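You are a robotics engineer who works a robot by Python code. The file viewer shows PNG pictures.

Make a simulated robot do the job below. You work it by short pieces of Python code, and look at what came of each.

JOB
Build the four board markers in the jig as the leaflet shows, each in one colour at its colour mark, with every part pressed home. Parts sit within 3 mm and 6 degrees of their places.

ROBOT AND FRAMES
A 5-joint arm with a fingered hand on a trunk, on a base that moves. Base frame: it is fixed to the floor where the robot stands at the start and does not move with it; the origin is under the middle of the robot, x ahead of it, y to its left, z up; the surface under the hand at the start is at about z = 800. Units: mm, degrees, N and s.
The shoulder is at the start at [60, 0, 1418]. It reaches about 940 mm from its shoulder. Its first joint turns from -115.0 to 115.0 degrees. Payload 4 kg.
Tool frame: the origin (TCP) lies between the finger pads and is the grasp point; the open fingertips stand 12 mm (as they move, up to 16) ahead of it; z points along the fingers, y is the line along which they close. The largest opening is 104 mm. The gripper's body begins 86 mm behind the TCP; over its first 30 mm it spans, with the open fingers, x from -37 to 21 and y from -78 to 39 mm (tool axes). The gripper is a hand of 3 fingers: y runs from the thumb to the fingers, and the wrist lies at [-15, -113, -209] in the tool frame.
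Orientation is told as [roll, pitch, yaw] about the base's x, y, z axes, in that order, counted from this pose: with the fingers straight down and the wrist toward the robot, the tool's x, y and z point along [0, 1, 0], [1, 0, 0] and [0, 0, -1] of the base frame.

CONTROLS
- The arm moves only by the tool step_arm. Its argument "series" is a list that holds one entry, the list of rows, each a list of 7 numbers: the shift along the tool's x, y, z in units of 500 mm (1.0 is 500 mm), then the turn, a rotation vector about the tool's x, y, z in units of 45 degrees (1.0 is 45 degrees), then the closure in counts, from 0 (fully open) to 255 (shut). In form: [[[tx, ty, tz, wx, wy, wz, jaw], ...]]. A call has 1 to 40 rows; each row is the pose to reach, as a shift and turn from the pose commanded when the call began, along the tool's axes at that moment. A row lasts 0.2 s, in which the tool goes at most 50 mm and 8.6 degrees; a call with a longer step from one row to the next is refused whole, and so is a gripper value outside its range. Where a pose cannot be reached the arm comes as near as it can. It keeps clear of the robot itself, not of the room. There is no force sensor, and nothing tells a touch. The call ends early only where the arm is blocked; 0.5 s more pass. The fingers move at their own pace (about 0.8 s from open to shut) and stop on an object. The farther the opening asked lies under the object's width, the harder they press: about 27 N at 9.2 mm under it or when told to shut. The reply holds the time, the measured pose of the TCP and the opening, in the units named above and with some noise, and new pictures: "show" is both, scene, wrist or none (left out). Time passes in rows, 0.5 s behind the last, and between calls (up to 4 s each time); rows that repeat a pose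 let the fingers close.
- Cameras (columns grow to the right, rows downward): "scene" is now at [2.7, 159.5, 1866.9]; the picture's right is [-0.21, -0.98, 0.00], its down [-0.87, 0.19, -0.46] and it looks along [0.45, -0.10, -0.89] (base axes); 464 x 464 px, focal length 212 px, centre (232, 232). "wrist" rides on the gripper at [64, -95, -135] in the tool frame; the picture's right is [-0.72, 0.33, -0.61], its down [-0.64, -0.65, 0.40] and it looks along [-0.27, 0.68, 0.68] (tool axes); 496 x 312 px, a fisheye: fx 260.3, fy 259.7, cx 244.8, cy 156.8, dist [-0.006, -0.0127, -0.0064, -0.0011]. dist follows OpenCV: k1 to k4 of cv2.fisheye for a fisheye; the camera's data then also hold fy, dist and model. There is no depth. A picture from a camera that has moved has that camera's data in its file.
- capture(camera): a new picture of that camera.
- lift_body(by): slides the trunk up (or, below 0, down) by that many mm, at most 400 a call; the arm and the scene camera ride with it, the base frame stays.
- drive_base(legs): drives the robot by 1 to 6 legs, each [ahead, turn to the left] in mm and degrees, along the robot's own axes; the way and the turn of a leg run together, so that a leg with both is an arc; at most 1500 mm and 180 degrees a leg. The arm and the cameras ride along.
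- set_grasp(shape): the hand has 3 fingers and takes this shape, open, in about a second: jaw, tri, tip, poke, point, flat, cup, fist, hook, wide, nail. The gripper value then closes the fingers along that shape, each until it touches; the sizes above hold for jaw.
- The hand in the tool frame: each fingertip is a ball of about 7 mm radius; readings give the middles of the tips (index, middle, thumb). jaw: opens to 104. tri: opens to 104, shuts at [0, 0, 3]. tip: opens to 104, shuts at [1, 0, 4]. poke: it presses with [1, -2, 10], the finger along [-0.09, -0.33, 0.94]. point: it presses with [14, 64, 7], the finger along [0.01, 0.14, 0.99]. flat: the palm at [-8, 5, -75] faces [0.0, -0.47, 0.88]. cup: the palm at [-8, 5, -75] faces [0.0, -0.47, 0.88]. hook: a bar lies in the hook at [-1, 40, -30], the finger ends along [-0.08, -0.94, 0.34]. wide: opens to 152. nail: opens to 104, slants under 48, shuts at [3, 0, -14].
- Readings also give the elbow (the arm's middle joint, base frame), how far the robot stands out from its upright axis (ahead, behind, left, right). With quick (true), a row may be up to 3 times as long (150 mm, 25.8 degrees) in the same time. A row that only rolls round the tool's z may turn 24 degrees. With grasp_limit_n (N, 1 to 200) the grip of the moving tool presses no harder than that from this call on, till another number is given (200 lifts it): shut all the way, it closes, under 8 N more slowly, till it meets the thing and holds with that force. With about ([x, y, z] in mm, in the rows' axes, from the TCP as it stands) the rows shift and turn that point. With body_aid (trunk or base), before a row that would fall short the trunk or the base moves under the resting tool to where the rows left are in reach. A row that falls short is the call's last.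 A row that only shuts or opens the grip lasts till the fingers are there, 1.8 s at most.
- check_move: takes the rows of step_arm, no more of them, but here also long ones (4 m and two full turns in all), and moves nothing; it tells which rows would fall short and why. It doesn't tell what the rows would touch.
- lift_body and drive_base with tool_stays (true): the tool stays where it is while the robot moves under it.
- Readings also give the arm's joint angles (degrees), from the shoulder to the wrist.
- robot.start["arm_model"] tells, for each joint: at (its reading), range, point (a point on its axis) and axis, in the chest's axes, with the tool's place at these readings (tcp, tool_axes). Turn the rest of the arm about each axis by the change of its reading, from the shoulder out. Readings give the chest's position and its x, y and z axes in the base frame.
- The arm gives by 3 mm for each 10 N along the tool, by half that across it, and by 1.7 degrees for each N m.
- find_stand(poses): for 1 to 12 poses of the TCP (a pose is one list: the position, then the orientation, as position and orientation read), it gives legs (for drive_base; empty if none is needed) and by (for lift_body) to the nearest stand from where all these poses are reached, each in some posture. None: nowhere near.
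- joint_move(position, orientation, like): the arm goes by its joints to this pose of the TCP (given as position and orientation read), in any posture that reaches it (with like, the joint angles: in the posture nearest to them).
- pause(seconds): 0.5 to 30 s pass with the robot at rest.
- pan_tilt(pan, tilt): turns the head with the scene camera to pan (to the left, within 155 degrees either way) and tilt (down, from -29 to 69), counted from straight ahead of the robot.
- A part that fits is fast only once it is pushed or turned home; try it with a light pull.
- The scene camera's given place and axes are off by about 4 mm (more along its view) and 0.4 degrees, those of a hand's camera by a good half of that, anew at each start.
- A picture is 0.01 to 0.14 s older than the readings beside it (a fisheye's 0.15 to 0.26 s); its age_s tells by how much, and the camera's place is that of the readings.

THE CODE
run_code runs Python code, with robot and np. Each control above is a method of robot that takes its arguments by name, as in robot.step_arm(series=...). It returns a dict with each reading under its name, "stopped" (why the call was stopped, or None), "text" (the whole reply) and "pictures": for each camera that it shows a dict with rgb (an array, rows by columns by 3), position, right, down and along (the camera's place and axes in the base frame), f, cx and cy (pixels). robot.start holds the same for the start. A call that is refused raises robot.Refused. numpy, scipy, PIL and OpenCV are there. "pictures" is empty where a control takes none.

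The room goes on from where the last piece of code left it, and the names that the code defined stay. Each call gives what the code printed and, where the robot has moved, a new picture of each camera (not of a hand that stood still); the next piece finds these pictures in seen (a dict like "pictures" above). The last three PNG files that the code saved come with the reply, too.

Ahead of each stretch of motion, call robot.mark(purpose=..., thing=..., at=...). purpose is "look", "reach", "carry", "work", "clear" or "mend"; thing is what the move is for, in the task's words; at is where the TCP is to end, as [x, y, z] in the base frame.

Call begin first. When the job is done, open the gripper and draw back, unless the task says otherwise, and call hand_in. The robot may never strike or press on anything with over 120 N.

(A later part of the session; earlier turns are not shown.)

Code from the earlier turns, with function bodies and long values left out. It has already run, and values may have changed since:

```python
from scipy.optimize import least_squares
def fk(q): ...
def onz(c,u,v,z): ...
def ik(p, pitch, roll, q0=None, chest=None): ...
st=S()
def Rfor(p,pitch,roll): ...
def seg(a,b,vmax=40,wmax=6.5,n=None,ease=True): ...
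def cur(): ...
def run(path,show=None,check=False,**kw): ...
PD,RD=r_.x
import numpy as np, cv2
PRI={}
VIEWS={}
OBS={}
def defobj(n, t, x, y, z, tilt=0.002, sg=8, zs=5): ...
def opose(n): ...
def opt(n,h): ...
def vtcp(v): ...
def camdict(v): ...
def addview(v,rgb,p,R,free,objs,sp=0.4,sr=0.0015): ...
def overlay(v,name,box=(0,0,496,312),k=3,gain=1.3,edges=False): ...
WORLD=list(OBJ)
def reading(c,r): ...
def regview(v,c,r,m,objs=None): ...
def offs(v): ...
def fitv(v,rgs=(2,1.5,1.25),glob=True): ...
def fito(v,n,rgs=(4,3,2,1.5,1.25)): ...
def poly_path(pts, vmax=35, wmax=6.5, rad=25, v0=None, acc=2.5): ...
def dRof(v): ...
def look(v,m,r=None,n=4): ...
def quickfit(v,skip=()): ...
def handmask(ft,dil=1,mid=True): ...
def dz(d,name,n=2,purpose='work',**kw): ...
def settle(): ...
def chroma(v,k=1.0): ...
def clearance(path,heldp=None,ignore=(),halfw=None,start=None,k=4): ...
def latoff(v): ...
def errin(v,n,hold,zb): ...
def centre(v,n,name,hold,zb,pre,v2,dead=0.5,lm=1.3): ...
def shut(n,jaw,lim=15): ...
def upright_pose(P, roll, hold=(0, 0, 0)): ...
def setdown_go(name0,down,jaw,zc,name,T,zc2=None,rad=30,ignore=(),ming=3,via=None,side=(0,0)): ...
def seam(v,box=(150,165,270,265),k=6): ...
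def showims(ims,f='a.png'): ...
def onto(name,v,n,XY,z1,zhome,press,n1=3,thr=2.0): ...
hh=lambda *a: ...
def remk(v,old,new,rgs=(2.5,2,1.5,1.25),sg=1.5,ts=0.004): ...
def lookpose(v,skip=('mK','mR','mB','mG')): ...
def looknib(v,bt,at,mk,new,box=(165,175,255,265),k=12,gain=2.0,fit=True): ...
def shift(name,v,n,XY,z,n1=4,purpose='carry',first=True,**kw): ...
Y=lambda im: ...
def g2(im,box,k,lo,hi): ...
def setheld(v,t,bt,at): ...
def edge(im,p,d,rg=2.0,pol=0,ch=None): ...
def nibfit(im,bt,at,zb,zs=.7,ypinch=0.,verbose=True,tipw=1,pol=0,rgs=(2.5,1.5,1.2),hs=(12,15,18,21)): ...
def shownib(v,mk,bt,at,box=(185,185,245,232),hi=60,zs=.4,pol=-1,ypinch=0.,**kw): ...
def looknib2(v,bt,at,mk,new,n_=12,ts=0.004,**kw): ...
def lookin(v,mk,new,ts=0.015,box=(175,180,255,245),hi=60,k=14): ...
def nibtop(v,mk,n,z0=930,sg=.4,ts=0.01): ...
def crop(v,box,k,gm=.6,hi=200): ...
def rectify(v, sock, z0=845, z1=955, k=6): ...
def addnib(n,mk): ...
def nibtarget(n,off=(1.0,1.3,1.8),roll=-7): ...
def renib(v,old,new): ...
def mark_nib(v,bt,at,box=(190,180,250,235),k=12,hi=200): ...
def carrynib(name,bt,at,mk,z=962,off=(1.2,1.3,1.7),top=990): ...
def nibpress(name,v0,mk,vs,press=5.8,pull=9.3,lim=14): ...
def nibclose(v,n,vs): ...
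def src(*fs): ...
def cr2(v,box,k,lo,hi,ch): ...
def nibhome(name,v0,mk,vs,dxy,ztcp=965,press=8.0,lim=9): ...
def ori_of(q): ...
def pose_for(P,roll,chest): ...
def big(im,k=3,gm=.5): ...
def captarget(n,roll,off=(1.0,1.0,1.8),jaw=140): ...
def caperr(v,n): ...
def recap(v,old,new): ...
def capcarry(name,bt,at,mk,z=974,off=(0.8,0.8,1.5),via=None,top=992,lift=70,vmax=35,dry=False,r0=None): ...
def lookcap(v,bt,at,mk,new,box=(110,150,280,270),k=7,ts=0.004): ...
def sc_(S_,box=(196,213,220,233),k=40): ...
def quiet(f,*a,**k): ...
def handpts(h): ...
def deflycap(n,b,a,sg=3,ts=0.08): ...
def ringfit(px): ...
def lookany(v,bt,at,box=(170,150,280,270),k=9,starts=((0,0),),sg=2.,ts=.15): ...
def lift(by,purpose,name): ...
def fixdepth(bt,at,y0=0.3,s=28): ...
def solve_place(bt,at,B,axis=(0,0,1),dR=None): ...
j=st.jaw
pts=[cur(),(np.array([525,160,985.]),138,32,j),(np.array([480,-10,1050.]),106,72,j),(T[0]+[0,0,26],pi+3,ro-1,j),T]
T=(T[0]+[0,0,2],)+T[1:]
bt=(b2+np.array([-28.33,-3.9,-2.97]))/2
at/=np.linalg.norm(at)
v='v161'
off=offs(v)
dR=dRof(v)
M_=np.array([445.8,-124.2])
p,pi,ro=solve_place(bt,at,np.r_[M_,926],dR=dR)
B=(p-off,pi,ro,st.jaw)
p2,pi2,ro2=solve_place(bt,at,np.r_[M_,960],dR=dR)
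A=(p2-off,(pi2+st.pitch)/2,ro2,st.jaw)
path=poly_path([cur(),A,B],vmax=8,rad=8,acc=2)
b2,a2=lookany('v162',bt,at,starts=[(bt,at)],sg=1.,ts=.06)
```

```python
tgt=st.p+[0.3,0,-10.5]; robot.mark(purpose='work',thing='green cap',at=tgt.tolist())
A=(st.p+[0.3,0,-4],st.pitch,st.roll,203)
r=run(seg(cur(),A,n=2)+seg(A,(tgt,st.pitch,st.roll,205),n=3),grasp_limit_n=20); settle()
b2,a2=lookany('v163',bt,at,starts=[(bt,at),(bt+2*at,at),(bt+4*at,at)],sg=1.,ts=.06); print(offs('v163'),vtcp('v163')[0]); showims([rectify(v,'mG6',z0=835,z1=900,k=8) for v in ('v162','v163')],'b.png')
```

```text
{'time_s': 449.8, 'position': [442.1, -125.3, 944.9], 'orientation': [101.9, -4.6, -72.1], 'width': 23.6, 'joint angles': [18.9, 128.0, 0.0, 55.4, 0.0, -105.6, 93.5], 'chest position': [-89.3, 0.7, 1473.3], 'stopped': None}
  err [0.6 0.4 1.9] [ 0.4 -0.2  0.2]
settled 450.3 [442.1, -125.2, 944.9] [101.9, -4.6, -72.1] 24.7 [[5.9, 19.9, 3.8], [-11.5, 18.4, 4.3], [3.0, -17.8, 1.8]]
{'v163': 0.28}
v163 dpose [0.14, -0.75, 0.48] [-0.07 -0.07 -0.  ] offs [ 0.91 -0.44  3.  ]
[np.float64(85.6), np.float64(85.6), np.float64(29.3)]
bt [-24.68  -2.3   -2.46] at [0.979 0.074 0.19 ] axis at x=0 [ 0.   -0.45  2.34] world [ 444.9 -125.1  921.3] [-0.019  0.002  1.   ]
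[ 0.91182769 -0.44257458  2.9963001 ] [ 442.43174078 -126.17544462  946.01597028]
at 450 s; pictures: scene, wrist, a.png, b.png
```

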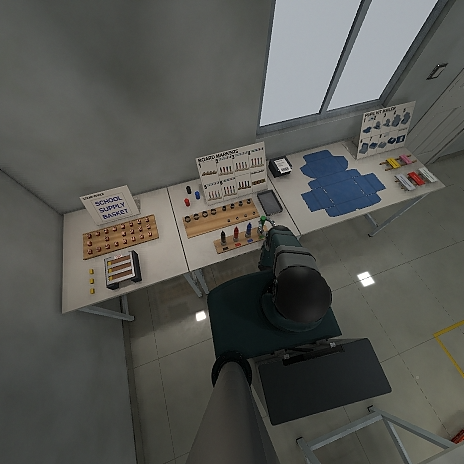

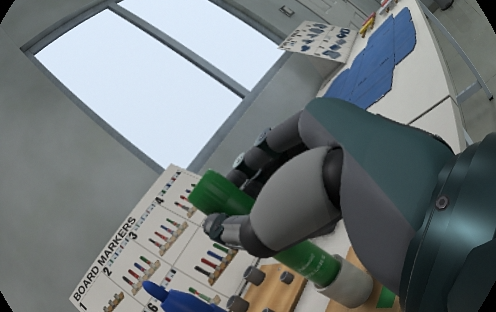

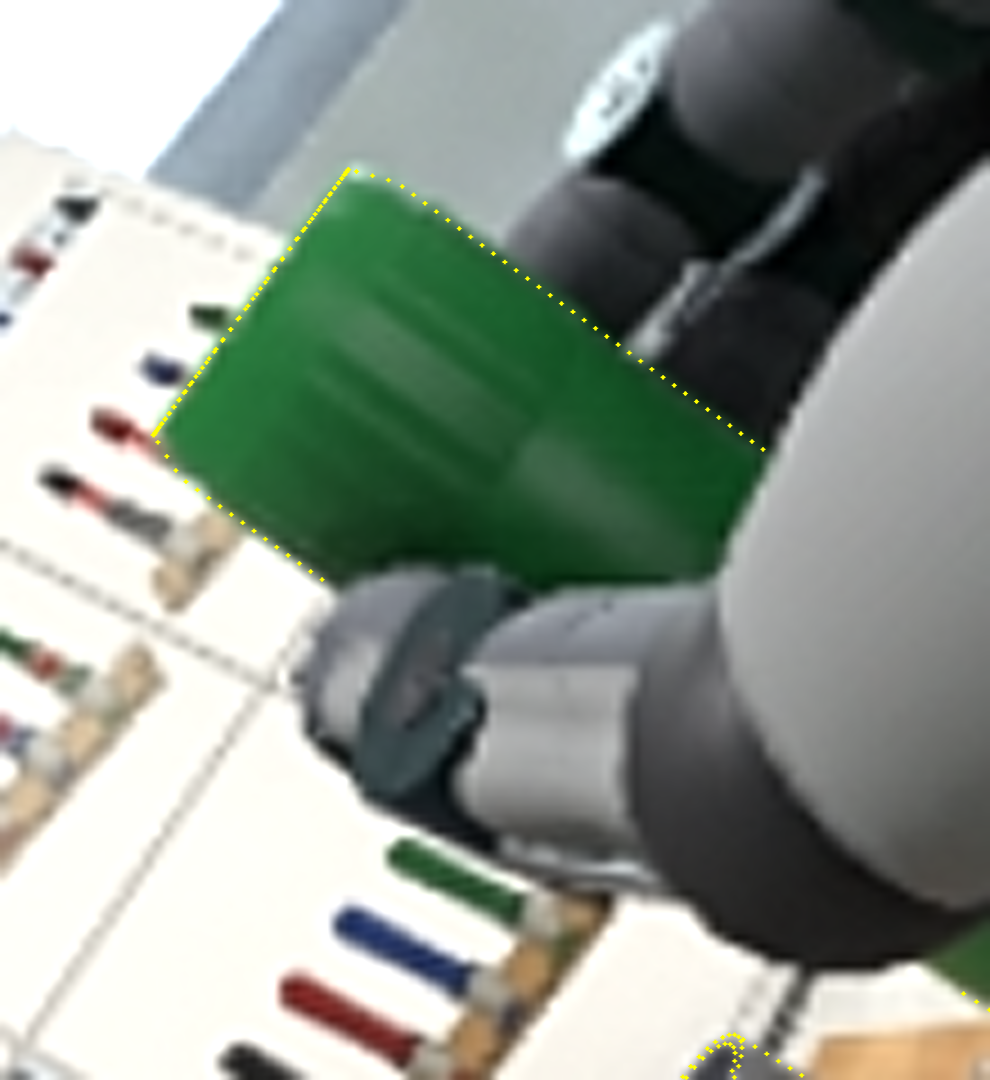

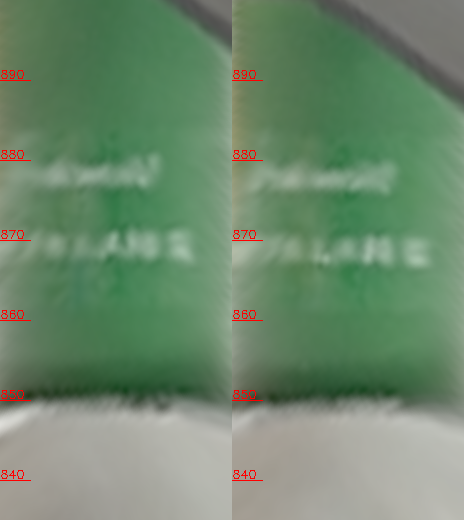

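```python
dz(8.0,'green cap',n=3); settle()
b2,a2=lookany('v164',b2,a2,starts=[(b2,a2),(b2-2*a2,a2)],sg=1.,ts=.06); print(offs('v164'),vtcp('v164')[0]); showims([rectify(v,'mG6',z0=835,z1=900,k=8) for v in ('v162','v163','v164')],'b.png')
```

```text
{'time_s': 451.4, 'position': [441.1, -125.6, 953.0], 'orientation': [101.7, -4.9, -72.2], 'width': 24.0, 'joint angles': [18.9, 126.3, 0.0, 58.5, 0.0, -107.0, 93.2], 'chest position': [-90.2, 0.9, 1474.3], 'stopped': None}
  err [-0.4  0.1  2. ] [ 0.  -0.1  0.1]
[[4.8, 19.5, 3.6], [-10.0, 19.2, 3.8], [-0.5, -18.3, 1.8]]
settled 451.9 [441.0, -125.7, 953.1] [101.7, -4.9, -72.2] 24.1 [[4.8, 19.5, 3.6], [-10.0, 19.2, 3.8], [-0.5, -18.3, 1.8]]
{'v164': 0.21}
v164 dpose [0.22, -0.26, -0.0] [ 0.01  0.05 -0.02] offs [-0.88 -0.09  2.42]
[np.float64(88.8), np.float64(42.2)]
bt [-27.58  -3.89  -3.82] at [0.976 0.094 0.196] axis at x=0 [ 0.   -1.23  1.73] world [ 441.9 -123.8  925.4] [-0.003 -0.011  1.   ]
[-0.88356778 -0.08753621  2.42052563] [ 440.63634531 -125.82040625  953.4401958 ]
at 452 s; pictures: scene, wrist, a.png, b.png
```

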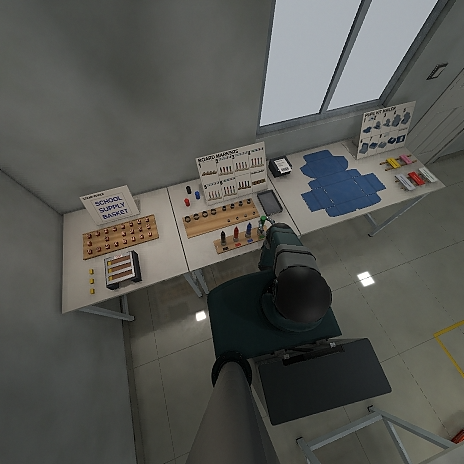

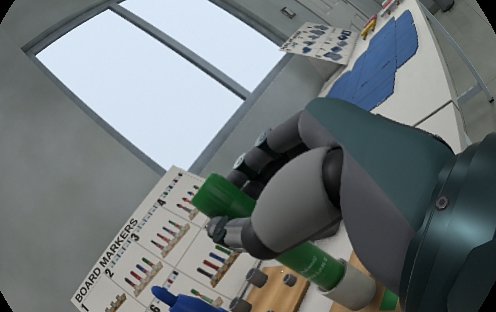

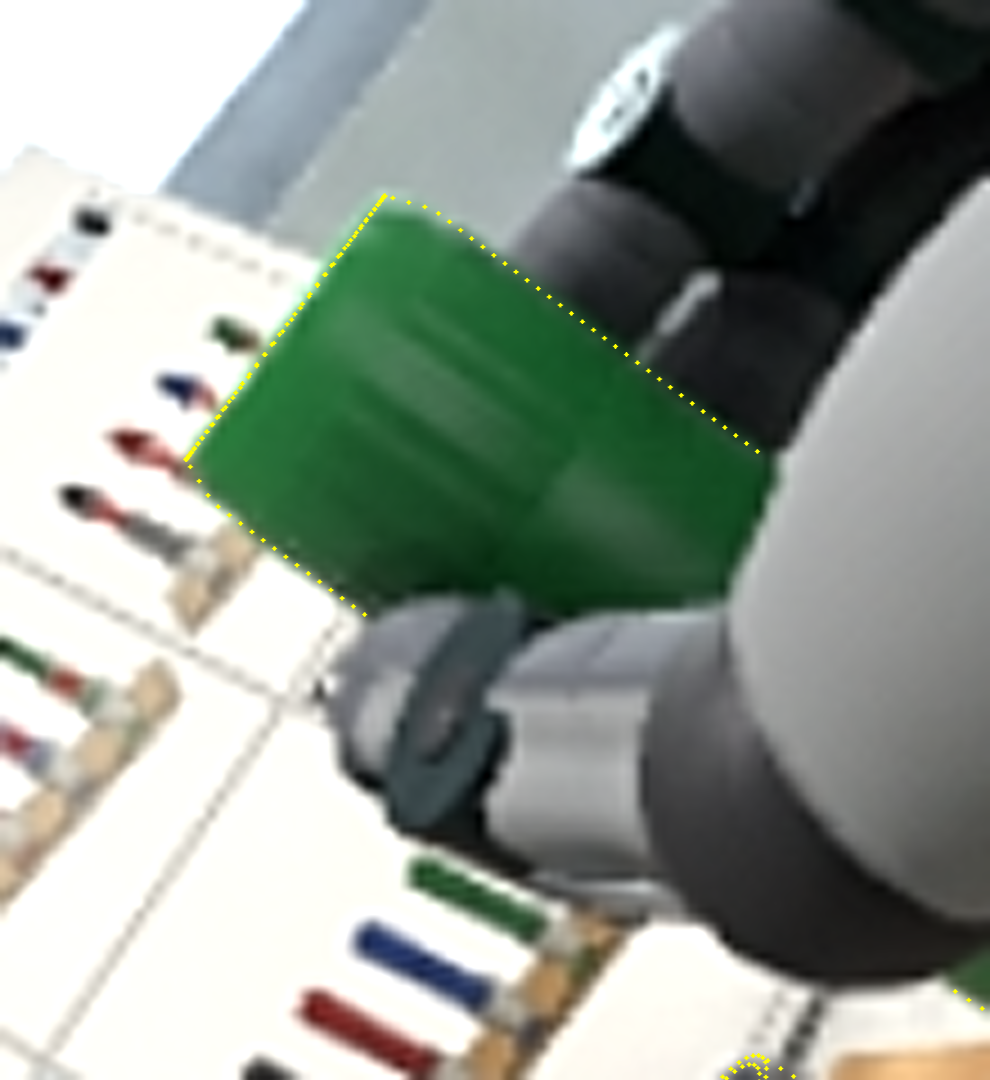

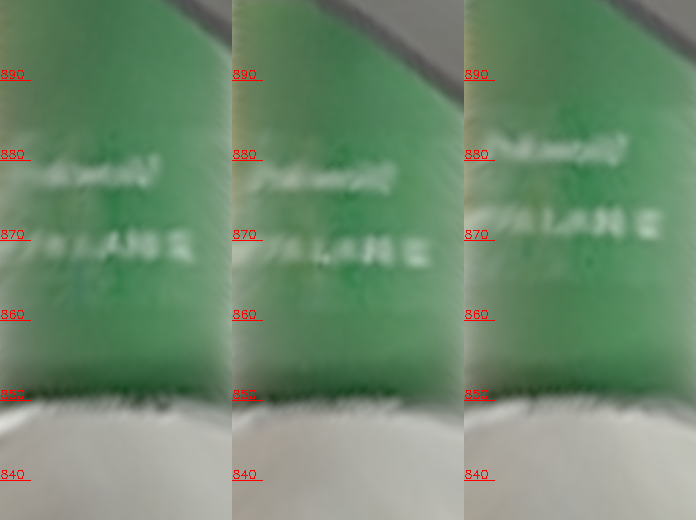

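```python
ch_save=st.chest.copy()
for chz in (1230,1205,1180):
    for n,mk,roll in (('pR','mR9',-12),('pB','mB5',-25),('pK','mK14',-42),('pK','mK14',-48)):
        o=[]
        for P in (opt(n,38),opt(n,80),opt(mk,108.6+38),opt(mk,108.6+38+75)):
            p,pi,R,q,e=pose_for(P,roll,(0,0,chz)); o.append(q[[1,3,5]].round().tolist() if e<.1 and np.linalg.norm(p+R@[0,0,3]-P)<.5 else None)
        print(chz,n,roll,*o)
cd=camdict('v157')
for nm,(u,w_) in dict(front=(805,352),back=(835,140),mid=(815,260)).items(): print(nm,onz(cd,u/3,w_/3,800.5).round(1))
showims([crop('v157',(220,0,350,135),9,gm=.9,hi=220)])
```

```text
1230 pR -12 [76.0, 59.0, 7.0] [70.0, 63.0, 9.0] [25.0, 149.0, -32.0] [8.0, 150.0, -15.0]
1230 pB -25 [79.0, 54.0, 7.0] [73.0, 59.0, 9.0] [27.0, 148.0, -34.0] [10.0, 149.0, -18.0]
1230 pK -42 None [87.0, 32.0, 16.0] [29.0, 152.0, -47.0] [10.0, 154.0, -29.0]
1230 pK -48 [93.0, 29.0, 10.0] [84.0, 39.0, 9.0] [31.0, 153.0, -53.0] [11.0, 156.0, -35.0]
1205 pR -12 [73.0, 61.0, 8.0] [67.0, 65.0, 10.0] [20.0, 149.0, -26.0] [3.0, 149.0, -10.0]
1205 pB -25 [75.0, 57.0, 8.0] [69.0, 61.0, 10.0] [21.0, 148.0, -29.0] [4.0, 148.0, -12.0]
1205 pK -42 [91.0, 27.0, 17.0] [83.0, 36.0, 16.0] [23.0, 153.0, -41.0] [4.0, 154.0, -23.0]
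1205 pK -48 [87.0, 36.0, 9.0] [80.0, 43.0, 9.0] [25.0, 155.0, -48.0] [4.0, 156.0, -29.0]
1180 pR -12 [69.0, 64.0, 10.0] [64.0, 66.0, 12.0] [14.0, 150.0, -21.0] [-2.0, 148.0, -4.0]
1180 pB -25 [72.0, 60.0, 9.0] [66.0, 63.0, 11.0] [15.0, 149.0, -24.0] [-1.0, 148.0, -7.0]
1180 pK -42 [85.0, 33.0, 16.0] [79.0, 39.0, 16.0] [16.0, 154.0, -35.0] [-2.0, 153.0, -17.0]
1180 pK -48 [83.0, 40.0, 9.0] [77.0, 45.0, 10.0] [18.0, 156.0, -42.0] [-2.0, 156.0, -22.0]
front [704.1 146.6 800.5]
back [888.4 173.8 800.5]
mid [766.7 157.6 800.5]
at 452 s; pictures: a.png
```

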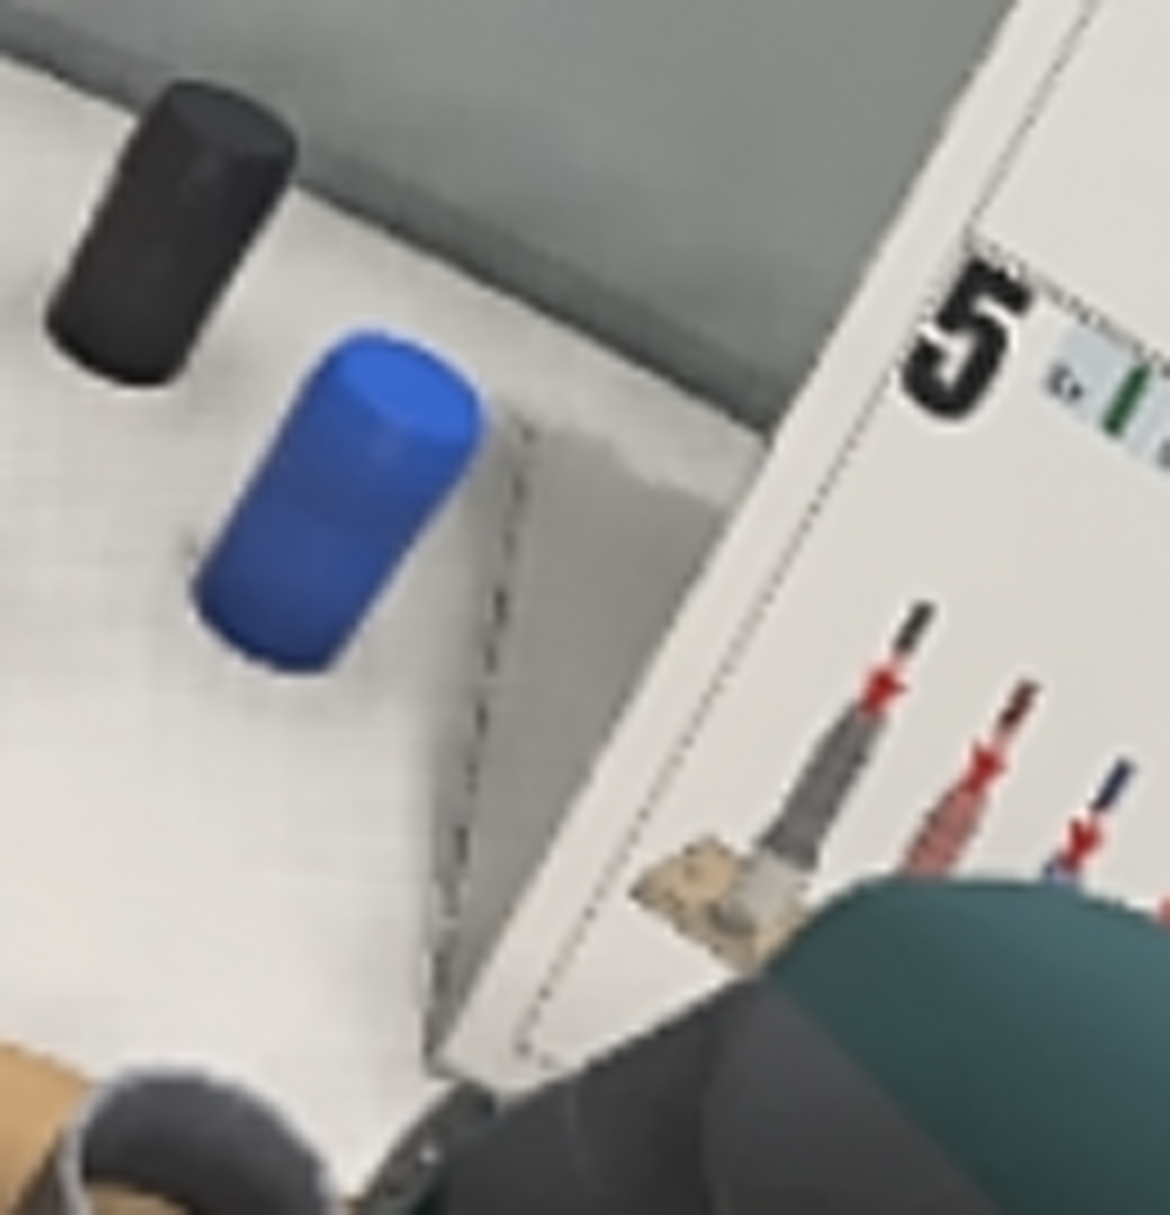

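```python
for chz in (1310,1330,1350,1370,1400):
    for n,mk,roll in (('pR','mR9',-8),('pR','mR9',-20),('pB','mB5',-25),('pB','mB5',-32),('pK','mK14',-44)):
        o=[]
        for P in (opt(n,38),opt(n,80),opt(mk,108.6+38),opt(mk,108.6+38+54),opt(mk,108.6+38+68)):
            p,pi,R,q,e=pose_for(P,roll,(0,0,chz)); o.append(q[[1,3,5]].round().tolist() if e<.1 and np.linalg.norm(p+R@[0,0,3]-P)<.5 else None)
        print(chz,n,roll,*o)
```

```text
1310 pR -8 [90.0, 45.0, 8.0] [82.0, 53.0, 7.0] [44.0, 143.0, -45.0] [32.0, 147.0, -36.0] [28.0, 148.0, -33.0]
1310 pR -20 [89.0, 47.0, 5.0] [82.0, 55.0, 5.0] [44.0, 144.0, -47.0] [32.0, 148.0, -38.0] [29.0, 149.0, -36.0]
1310 pB -25 [93.0, 40.0, 8.0] [85.0, 49.0, 7.0] [45.0, 142.0, -47.0] [33.0, 146.0, -39.0] [29.0, 147.0, -36.0]
1310 pB -32 [92.0, 43.0, 4.0] [84.0, 51.0, 3.0] [46.0, 143.0, -51.0] [34.0, 147.0, -42.0] [30.0, 148.0, -40.0]
1310 pK -44 None None [49.0, 146.0, -62.0] [36.0, 151.0, -53.0] [33.0, 152.0, -51.0]
1330 pR -8 [94.0, 41.0, 9.0] [85.0, 50.0, 7.0] [48.0, 141.0, -47.0] [36.0, 146.0, -39.0] [33.0, 147.0, -37.0]
1330 pR -20 [93.0, 43.0, 6.0] [85.0, 52.0, 5.0] [49.0, 142.0, -50.0] [37.0, 147.0, -42.0] [33.0, 147.0, -40.0]
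1330 pB -25 [97.0, 33.0, 10.0] [88.0, 45.0, 7.0] [49.0, 140.0, -49.0] [37.0, 145.0, -42.0] [34.0, 146.0, -40.0]
1330 pB -32 [96.0, 37.0, 5.0] [87.0, 48.0, 3.0] [50.0, 141.0, -53.0] [38.0, 146.0, -46.0] [35.0, 147.0, -43.0]
1330 pK -44 None None [54.0, 144.0, -64.0] [41.0, 149.0, -57.0] [38.0, 150.0, -55.0]
1350 pR -8 [98.0, 34.0, 10.0] [89.0, 46.0, 8.0] [53.0, 139.0, -49.0] [41.0, 144.0, -43.0] [38.0, 146.0, -40.0]
1350 pR -20 [98.0, 37.0, 7.0] [89.0, 48.0, 5.0] [53.0, 140.0, -52.0] [41.0, 145.0, -45.0] [38.0, 146.0, -43.0]
1350 pB -25 [104.0, 23.0, 13.0] [92.0, 40.0, 8.0] [53.0, 138.0, -52.0] [42.0, 143.0, -45.0] [39.0, 145.0, -43.0]
1350 pB -32 [101.0, 29.0, 8.0] [91.0, 43.0, 4.0] [55.0, 139.0, -55.0] [43.0, 144.0, -49.0] [40.0, 145.0, -47.0]
1350 pK -44 None None [58.0, 141.0, -66.0] [46.0, 147.0, -60.0] [43.0, 149.0, -58.0]
1370 pR -8 [105.0, 24.0, 14.0] [93.0, 41.0, 8.0] [57.0, 137.0, -51.0] [45.0, 143.0, -45.0] [42.0, 144.0, -43.0]
1370 pR -20 [103.0, 28.0, 10.0] [93.0, 43.0, 6.0] [57.0, 138.0, -54.0] [46.0, 143.0, -48.0] [43.0, 145.0, -46.0]
1370 pB -25 None [97.0, 34.0, 9.0] [57.0, 136.0, -53.0] [46.0, 142.0, -48.0] [43.0, 143.0, -46.0]
1370 pB -32 None [95.0, 38.0, 5.0] [59.0, 137.0, -57.0] [47.0, 143.0, -51.0] [44.0, 144.0, -50.0]
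1370 pK -44 None None [62.0, 139.0, -68.0] [51.0, 145.0, -62.0] [48.0, 147.0, -61.0]
1400 pR -8 None [101.0, 31.0, 11.0] [63.0, 134.0, -54.0] [52.0, 140.0, -49.0] [49.0, 141.0, -47.0]
1400 pR -20 None [100.0, 34.0, 8.0] [63.0, 134.0, -56.0] [52.0, 140.0, -51.0] [49.0, 142.0, -50.0]
1400 pB -25 None [110.0, 12.0, 18.0] [63.0, 133.0, -56.0] [53.0, 139.0, -51.0] [50.0, 140.0, -50.0]
1400 pB -32 None [104.0, 25.0, 9.0] [64.0, 133.0, -59.0] [54.0, 139.0, -55.0] [51.0, 141.0, -53.0]
1400 pK -44 None None [68.0, 135.0, -69.0] [57.0, 142.0, -66.0] [54.0, 143.0, -64.0]
at 452 s; pictures: none, as the robot has not moved
```

```python
def addcap(n,mk):
    b=opose(mk)[0]; defobj(n,'cap2',b[0],b[1],921.2,tilt=0.003,sg=1.,zs=1.); WORLD.append(n)
LA_=np.array([700,147,803.]); LU=np.array([165,24,258.]); LL=np.linalg.norm(LU); LU/=LL; LW=np.array([0.146,-0.989,0]); LW-=LU*(LW@LU); LW/=np.linalg.norm(LW)
def leafgap(path,heldp=None,halfw=None,shift=(0,0,0)):
    best=(1e9,)
    for p,pi,ro,j in path:
        R=Rfor(p,pi,ro)[0]; Sx_=np.array(handpts((halfw or 52*(1-j/255))+7)+[(-22,0,-100,15),(-22,25,-90,15),(-20,-30,-115,17)]+([(*(heldp[0]+heldp[1]*s_),15) for s_ in (5,25,45)] if heldp else []),float); P=p+np.array(shift)+Sx_[:,:3]@R.T-LA_
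        Q=np.clip(P@LU,0,LL)[:,None]*LU+np.clip(P@LW,0,440)[:,None]*LW; d=np.linalg.norm(P-Q,axis=1)-Sx_[:,3]; i=d.argmin()
        if d[i]<best[0]: best=(round(float(d[i]),1),Sx_[i].tolist(),np.round(p).tolist())
    print('leaflet gap',best); return best[0]
HT=np.array([0.35,0.0,3.3]); HC=HT; ZC=38.
p0=st.p+[1.3,0,-4.3]; j=st.jaw
rel=[(p0,st.pitch,st.roll,185),(p0,st.pitch,st.roll,160),(p0+[0,0,2],st.pitch,st.roll,145)]
p,pi,R,q,e=pose_for(opt('pR',ZC),-8,(0,0,1340)); E_=(p+[-90,-1,133+62],pi,-8,145); print(E_)
pts=[rel[-1],(p0+[0,0,82],st.pitch+3,st.roll,145),(np.array([500,30,1062.]),112,52,145),E_]
path=poly_path(pts,vmax=40,wmax=7,rad=[22,90],acc=3); addcap('jpG','mG5'); print(len(path))
clearance(path,start=rel[-1],k=5); clearance(path[5:],start=path[4],k=3); leafgap(path); leafgap([E_],shift=(89,0,0)); leafgap([E_],shift=(89,0,-133))
print(np.array([Rfor(*x[:3])[1][[1,3,5]] for x in path]).round().T)
```

```text
(array([ 648.01047369,  269.18019031, 1036.4417593 ]), np.float64(142.73526697261727), -8, 145)
28
gaps [('jpG', 7.3, 'hand8', [443.0, -126.0, 965.0]), ('mG6', 11.2, 'hand8', [443.0, -126.0, 952.0]), ('jnG2', 17.3, 'hand8', [443.0, -126.0, 965.0]), ('mB5', 27.7, 'hand8', [443.0, -126.0, 952.0]), ('jnB2', 34.6, 'hand8', [443.0, -126.0, 952.0])]
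gaps [('jpG', 46.9, 'hand5', [455.0, -92.0, 1036.0]), ('jnG2', 54.8, 'hand5', [455.0, -92.0, 1036.0]), ('jnB2', 58.1, 'hand9', [455.0, -92.0, 1036.0])]
leaflet gap (170.1, [-11.0, 29.43137254901961, 3.0, 7.5], [629.0, 239.0, 1040.0])
leaflet gap (119.0, [-11.0, 29.43137254901961, 3.0, 7.5], [648.0, 269.0, 1036.0])
leaflet gap (100.5, [-22.0, 25.0, -90.0, 15.0], [648.0, 269.0, 1036.0])
[[ 125.  120.  113.  107.  104.  101.   98.   95.   92.   88.   85.   83.   80.   77.   75.   73.   72.   71.   71.   70.   71.   72.   73.   75.   77.   80.   82.   83.]
 [  60.   68.   79.   88.   93.   96.  100.  103.  106.  108.  110.  111.  111.  111.  111.  109.  107.  105.  102.   98.   93.   88.   83.   76.   68.   60.   55.   53.]
 [-107. -110. -112. -112. -110. -108. -106. -103.  -99.  -96.  -91.  -87.  -82.  -77.  -72.  -66.  -60.  -54.  -48.  -42.  -35.  -29.  -22.  -14.   -6.    1.    5.    7.]]
at 452 s; pictures: none, as the robot has not moved
```

```python
robot.mark(purpose='work',thing='green cap',at=p0.tolist()); run(seg(cur(),(p0,st.pitch,st.roll,j),n=2))
robot.mark(purpose='clear',thing='green cap',at=path[3][0].tolist()); run(rel)
robot.mark(purpose='reach',thing='red cap',at=(opt('pR',ZC)).tolist()); run(path)
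r=robot.set_grasp(shape='tip'); st.last=r; st.jaw=0; SHAPE='tip'; print(r['position'],r['robot x, y, heading'],r['chest position'],r['chest axes'])
```

```text
{'time_s': 452.6, 'position': [443.7, -124.8, 948.3], 'orientation': [101.9, -4.8, -72.0], 'width': 24.3, 'joint angles': [18.8, 127.4, 0.0, 56.3, 0.0, -106.0, 93.2], 'chest position': [-90.7, 1.0, 1474.4], 'stopped': None}
  err [0.9 0.9 1.6] [ 0.2 -0.2  0.2]
{'time_s': 454.9, 'position': [444.0, -123.8, 949.4], 'orientation': [101.8, -4.9, -72.0], 'width': 43.7, 'joint angles': [18.7, 127.1, 0.0, 56.9, 0.0, -106.3, 93.0], 'chest position': [-90.3, 0.8, 1474.3], 'stopped': None}
  err [1.2 1.9 0.7] [ 0.  -0.2  0.2]
{'time_s': 461.0, 'position': [648.7, 271.3, 1040.0], 'orientation': [-4.8, 0.1, 27.3], 'width': 44.0, 'joint angles': [-21.1, 83.4, 0.0, 52.2, 0.0, 7.1, -7.9], 'chest position': [-90.3, 0.9, 1474.3], 'stopped': None}
  err [0.7 2.1 3.6] [-0.   0.1  0.1]
[649.0, 271.5, 1039.9] [-91.0, -3.6, -0.4] [-90.3, 1.0, 1474.3] [[1.0, -0.0014, -0.0001], [0.0014, 1.0, -0.0002], [0.0001, 0.0002, 1.0]]
at 462 s; pictures: scene, wrist
```

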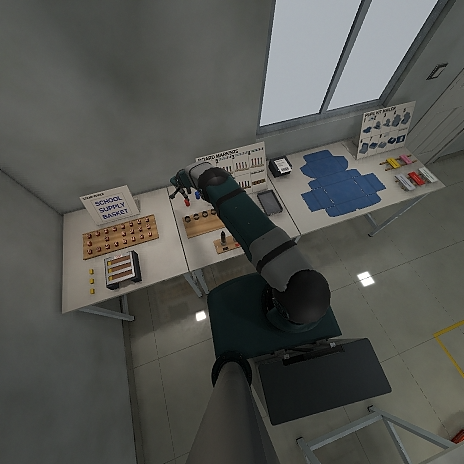

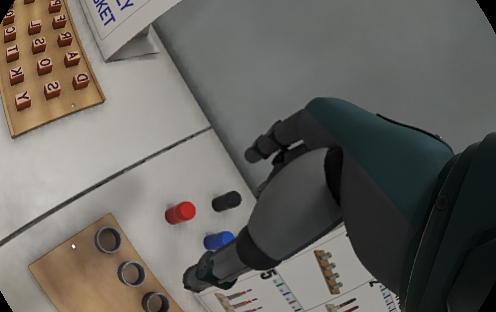

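```python
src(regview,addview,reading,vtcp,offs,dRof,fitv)
look('v165',handmask(st.last['fingertips'])); quickfit('v165')
robot.mark(purpose='reach',thing='red cap',at=(st.p+[89,0,0]).tolist())
r=robot.drive_base(legs=[[89,0]]); st.last=r; print(r['stopped'],r['time_s'],r['position'],r['orientation'],r['robot x, y, heading'],r['chest position'],r['chest axes'])
```

```text
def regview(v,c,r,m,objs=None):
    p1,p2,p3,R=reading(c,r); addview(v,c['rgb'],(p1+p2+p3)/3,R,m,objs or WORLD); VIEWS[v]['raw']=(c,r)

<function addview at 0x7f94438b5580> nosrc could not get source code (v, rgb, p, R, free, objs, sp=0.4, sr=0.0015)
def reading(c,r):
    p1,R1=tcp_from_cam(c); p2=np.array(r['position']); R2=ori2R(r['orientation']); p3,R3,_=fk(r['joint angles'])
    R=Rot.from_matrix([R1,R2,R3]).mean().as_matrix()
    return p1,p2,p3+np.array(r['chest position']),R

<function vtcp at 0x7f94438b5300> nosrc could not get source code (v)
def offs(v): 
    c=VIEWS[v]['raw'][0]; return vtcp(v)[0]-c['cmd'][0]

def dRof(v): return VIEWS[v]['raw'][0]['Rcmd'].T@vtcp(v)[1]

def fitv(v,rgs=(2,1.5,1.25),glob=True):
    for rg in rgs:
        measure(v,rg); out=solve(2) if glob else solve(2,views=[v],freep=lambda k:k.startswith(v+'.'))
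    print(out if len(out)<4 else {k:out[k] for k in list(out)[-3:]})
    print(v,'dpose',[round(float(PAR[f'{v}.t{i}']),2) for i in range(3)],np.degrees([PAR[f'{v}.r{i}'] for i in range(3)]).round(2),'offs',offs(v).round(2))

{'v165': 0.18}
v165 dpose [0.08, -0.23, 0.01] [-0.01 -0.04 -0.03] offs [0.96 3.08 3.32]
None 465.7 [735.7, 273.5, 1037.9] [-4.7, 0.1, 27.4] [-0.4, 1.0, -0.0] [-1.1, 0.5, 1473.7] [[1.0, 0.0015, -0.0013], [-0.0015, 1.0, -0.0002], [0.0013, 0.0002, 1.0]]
at 466 s; pictures: scene, wrist
```

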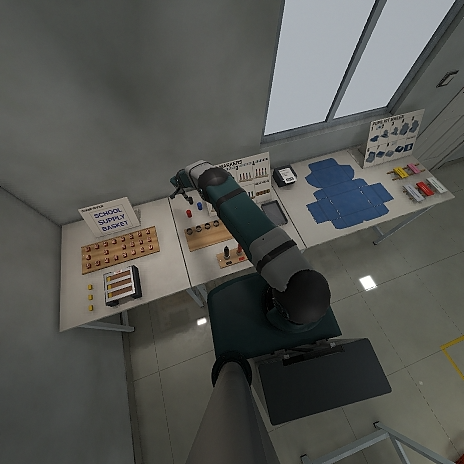

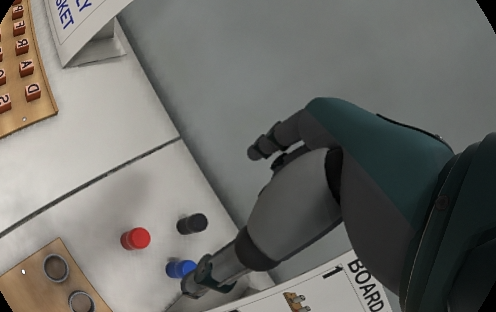

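```python
d=np.array([89.2,-0.5,0]); st.chest=st.chest+d; st.p=st.p+d; print(st.chest); leafgap([(st.p-[0,0,133],)+cur()[1:]])
lift(-133,'reach','red cap'); settle()
v='v166'; look(v,handmask(st.last['fingertips']),n=6)
for i in range(3): PRI[f'{v}.t{i}']=(0,1.5)
fitv(v,(3,2,1.5,1.25),glob=False)
for old,new in (('pR','qR'),('pB','qB'),('pK','qK')):
    b=opose(old)[0]; defobj(new,'cap2',b[0],b[1],'zt',tilt=0.001,sg=1.0); V=VIEWS[v]; V['objs'][V['objs'].index(old)]=new; WORLD[WORLD.index(old)]=new; OBS[v]=[g for g in OBS[v] if g['o']!=old]
    fito(v,new,(2,1.5,1.25))
overlay(v,'a.png'); caperr(v,'qR')
```

```text
[4.0000e-01 4.0000e-01 1.4724e+03]
leaflet gap (100.0, [-22.0, 25.0, -90.0, 15.0], [737.0, 269.0, 903.0])
468.0 chest moved [  -1.5    0.5 -130.1] None [735.8, 274.4, 906.8] 92.8 [[0.8, 58.5, 2.6], [-9.2, -2.9, -47.0], [-0.2, -58.9, 1.0]] [-854.0, 136.0]
settled 468.6 [734.6, 273.1, 905.4] [-4.7, 0.0, 27.4] 92.8 [[0.8, 58.5, 2.6], [-9.2, -2.9, -47.0], [-0.2, -58.9, 1.0]]
{'v166': 0.18}
v166 dpose [0.06, 0.71, 1.12] [-0.   -0.02  0.01] offs [-2.36  5.76  0.5 ]
qR [738.3 270.  800.5] [-0. -0.] 0.13 0.09
qB [779.4 198.3 800.5] [-0. -0.] 0.34 0.24
qK [834.4 248.6 800.5] [0. 0.] 0.26 0.14
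err world [  3.48  -4.57 -65.07] lateral -5.66 closing 0.99
at 469 s; pictures: scene, wrist, a.png
```

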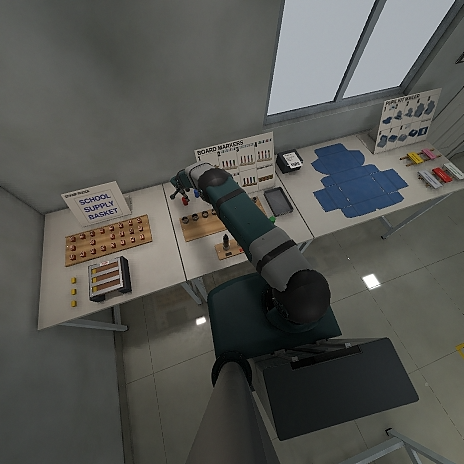

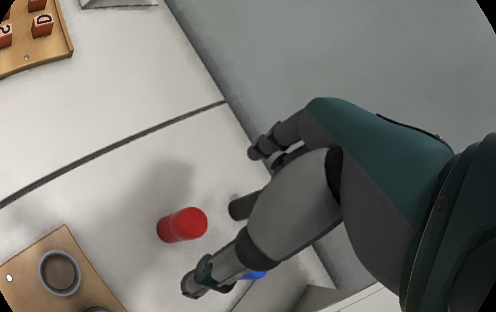

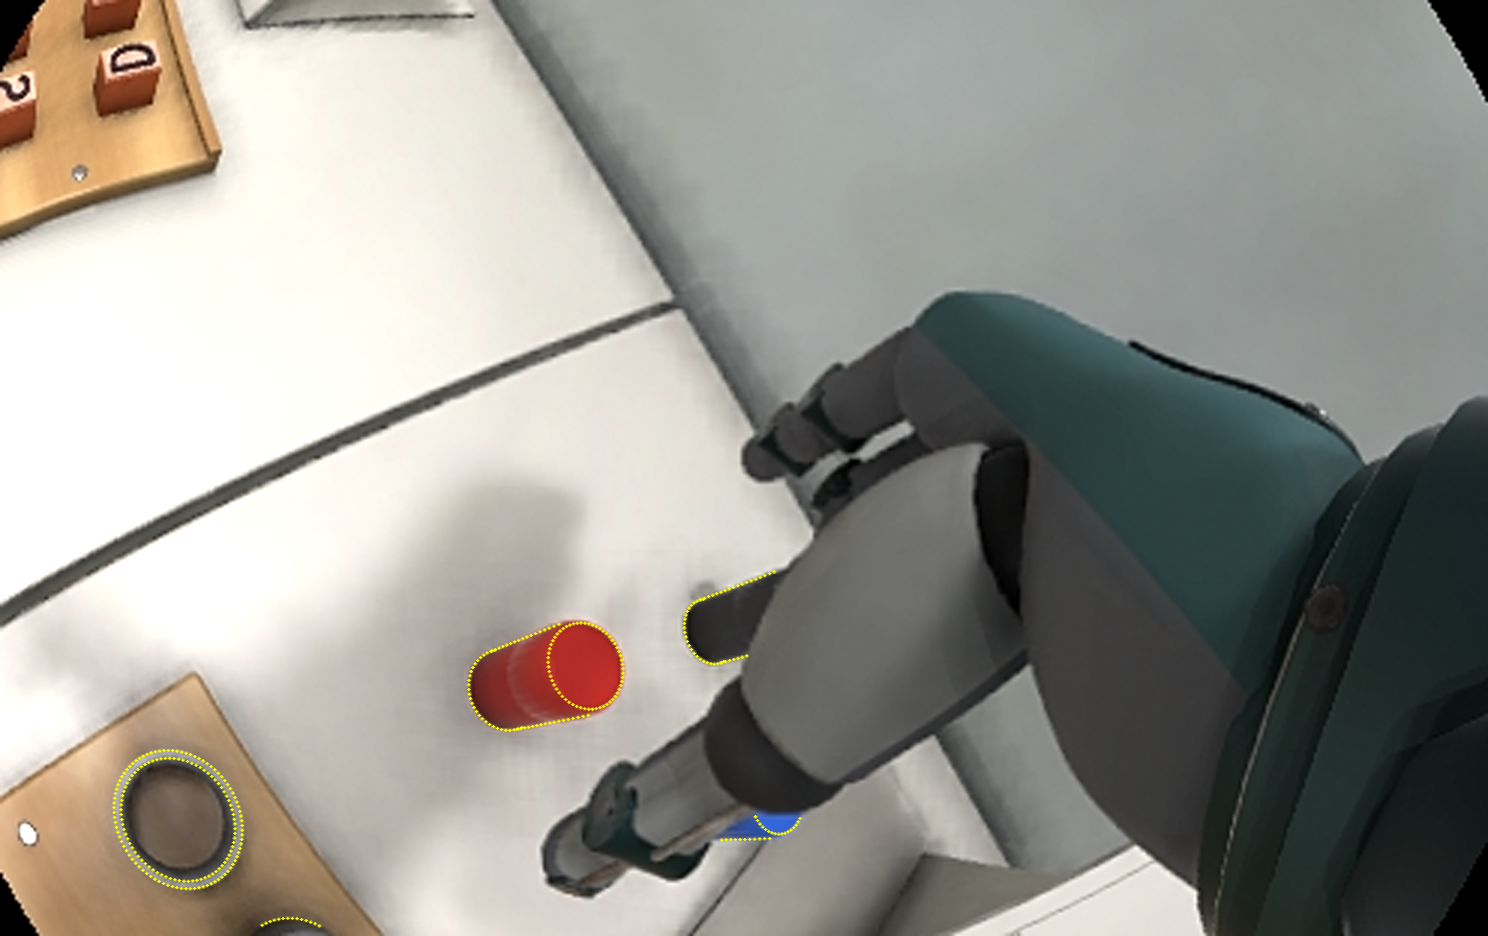

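```python
def capdown(v,n,name,v2,jaw=150,ex=(0,0,-0.5),pr=None):
    d=caperr(v,n); pi,ro=pr or (st.pitch,st.roll); tgt=st.p+d+ex; h=-d[2]
    pts=[cur(),(tgt+[0,0,min(30,h*.6)],pi,ro,min(jaw,135)),(tgt,pi,ro,jaw)]; path=poly_path(pts,vmax=18,rad=10,acc=2.5); clearance(path,k=3); leafgap(path)
    robot.mark(purpose='reach',thing=name,at=tgt.tolist()); run(path); return capsee(v2,n)
def capsee(v,n):
    settle(); look(v,handmask(st.last['fingertips']),n=6)
    for i in range(3): PRI[f'{v}.t{i}']=(0,1.0)
    V=VIEWS[v]; fr=V['free']; chroma(v,.8); fitv(v,(2.5,1.75,1.25),glob=False); chroma(v,.5); overlay(v,'a.png',(150,140,290,270),8,1.5); return caperr(v,n)
d=capdown('v166','qR','red cap','v167')
```

```text
err world [  3.48  -4.57 -65.07] lateral -5.66 closing 0.99
gaps [('qR', 7.1, 'hand0', [741.0, 264.0, 841.0]), ('qK', 42.8, 'hand6', [741.0, 264.0, 841.0]), ('qB', 49.6, 'hand5', [741.0, 264.0, 841.0])]
leaflet gap (82.7, [-8.0, -15.0, -100.0, 30.0], [741.0, 264.0, 841.0])
{'time_s': 471.7, 'position': [738.1, 268.2, 839.7], 'orientation': [-4.7, 0.0, 26.9], 'width': 42.2, 'joint angles': [-20.6, 97.9, 0.0, 34.4, 0.0, 10.5, -7.8], 'chest position': [-2.5, 1.0, 1343.3], 'stopped': None}
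  err [-2.6  4.1 -1.1] [0.1 0.1 0.1]
settled 472.2 [738.1, 268.1, 839.6] [-4.7, 0.0, 26.9] 42.2 [[0.1, 28.0, 4.2], [-9.3, -4.0, -46.9], [-0.5, -30.6, 2.7]]
{'v167': 0.17}
v167 dpose [0.43, 0.78, 0.26] [-0.11 -0.19  0.01] offs [-1.87  5.13 -1.1 ]
err world [-0.49  0.64  2.1 ] lateral 0.79 closing -0.14
at 472 s; pictures: scene, wrist, a.png
```

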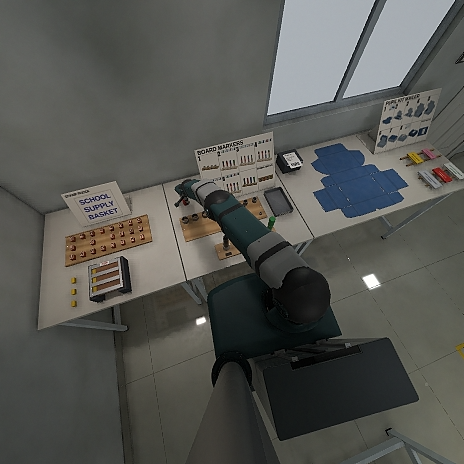

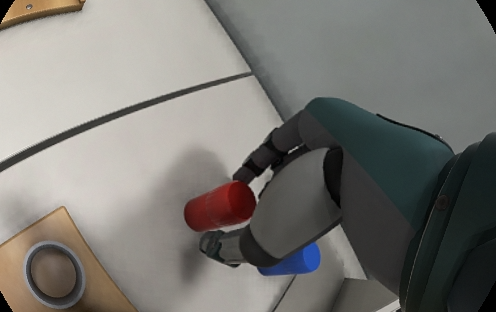

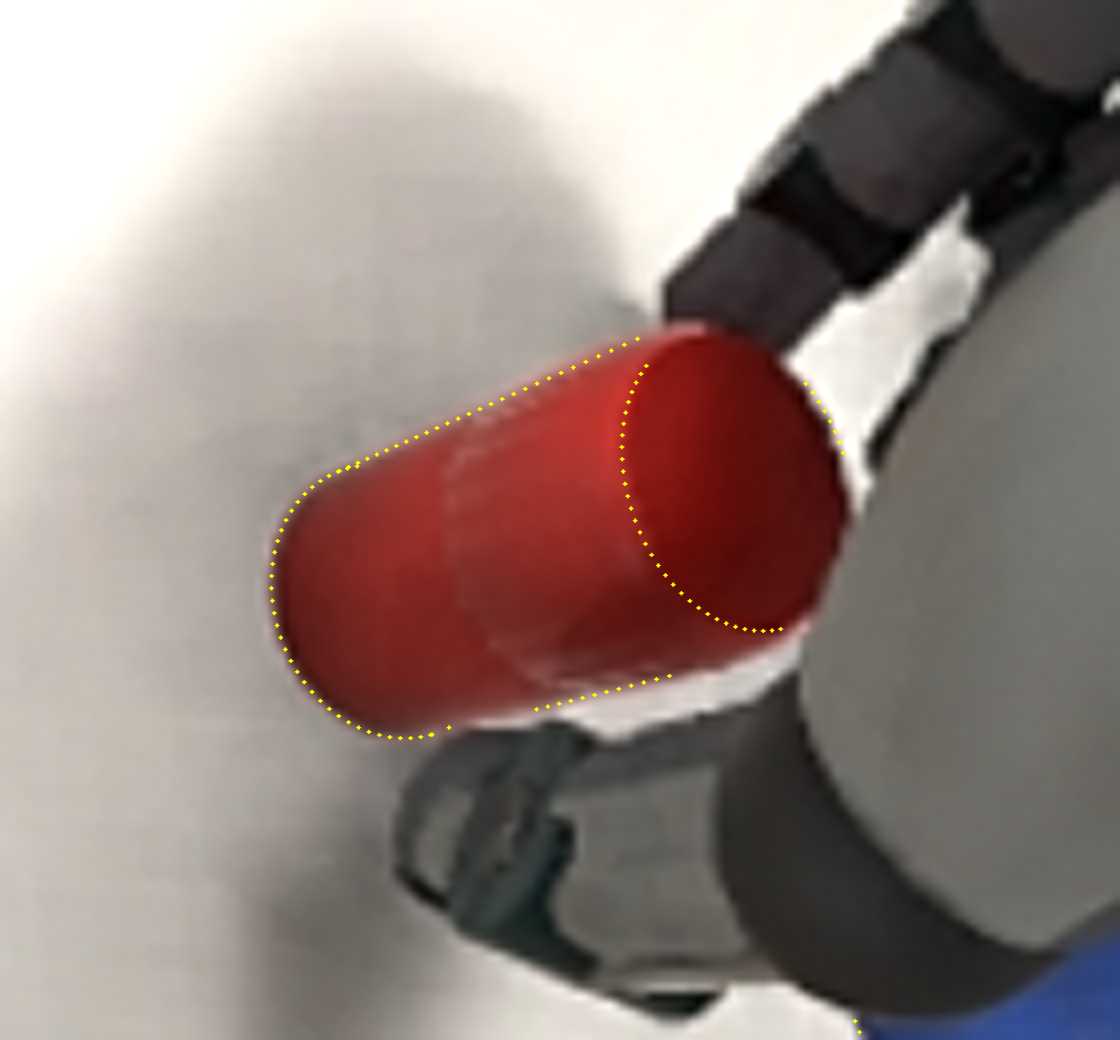

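```python
HC=np.array([0.2,-0.3,3.3])
def rollfix(lat,closing=0.,dzz=0.):
    R,q,e=Rfor(st.p,st.pitch,st.roll); y=R[:,1]*[1,1,0]; y/=np.linalg.norm(y); l=np.array([-y[1],y[0],0]); H0=fk(q)[0]+R@HC
    q2=q.copy(); q2[6]+=1; p2,R2,_=fk(q2); s_=(p2+R2@HC-H0)@l; dl=np.clip(lat/s_,-4,4); q2[6]=q[6]+dl; p2,R2,_=fk(q2)
    print('roll step',round(dl,2),'moves',(p2+R2@HC-H0).round(2)); return (p2+st.chest+closing*y+[0,0,dzz],st.pitch,q2[6])
def latcl(v,n):
    p,R=vtcp(v); d=opt(n,ZC)-(p+R@HC); y=R[:,1]*[1,1,0]; y/=np.linalg.norm(y); l=np.array([-y[1],y[0],0]); return d@l,d@y,d[2]
la,cl,dzz=latcl('v167','qR'); print(la,cl,dzz); X=rollfix(la)
robot.mark(purpose='reach',thing='red cap',at=X[0].tolist()); run([X+(166,)]*2); d=capsee('v168','qR')
```

```text
0.9419070076841185 0.15630738091581772 2.0922888909823314
roll step 1.42 moves [-0.15  0.98  0.16]
{'time_s': 473.1, 'position': [737.9, 268.4, 839.5], 'orientation': [-4.0, 0.1, 25.8], 'width': 32.2, 'joint angles': [-20.6, 98.0, 0.0, 34.1, 0.0, 10.9, -6.6], 'chest position': [-2.5, 1.0, 1343.3], 'stopped': None}
  err [-2.7  3.4 -1.4] [-0.1  0.2  0.1]
settled 473.6 [738.0, 268.5, 839.4] [-4.0, 0.0, 26.0] 34.8 [[0.4, 25.3, 3.7], [-9.9, -4.3, -46.7], [0.4, -25.9, 2.8]]
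{'v168': 0.2}
v168 dpose [0.71, 0.29, 0.16] [-0.04 -0.18 -0.04] offs [-1.88  4.46 -1.27]
err world [-0.13  0.6   2.1 ] lateral 0.60 closing 0.15
at 474 s; pictures: scene, wrist, a.png
```

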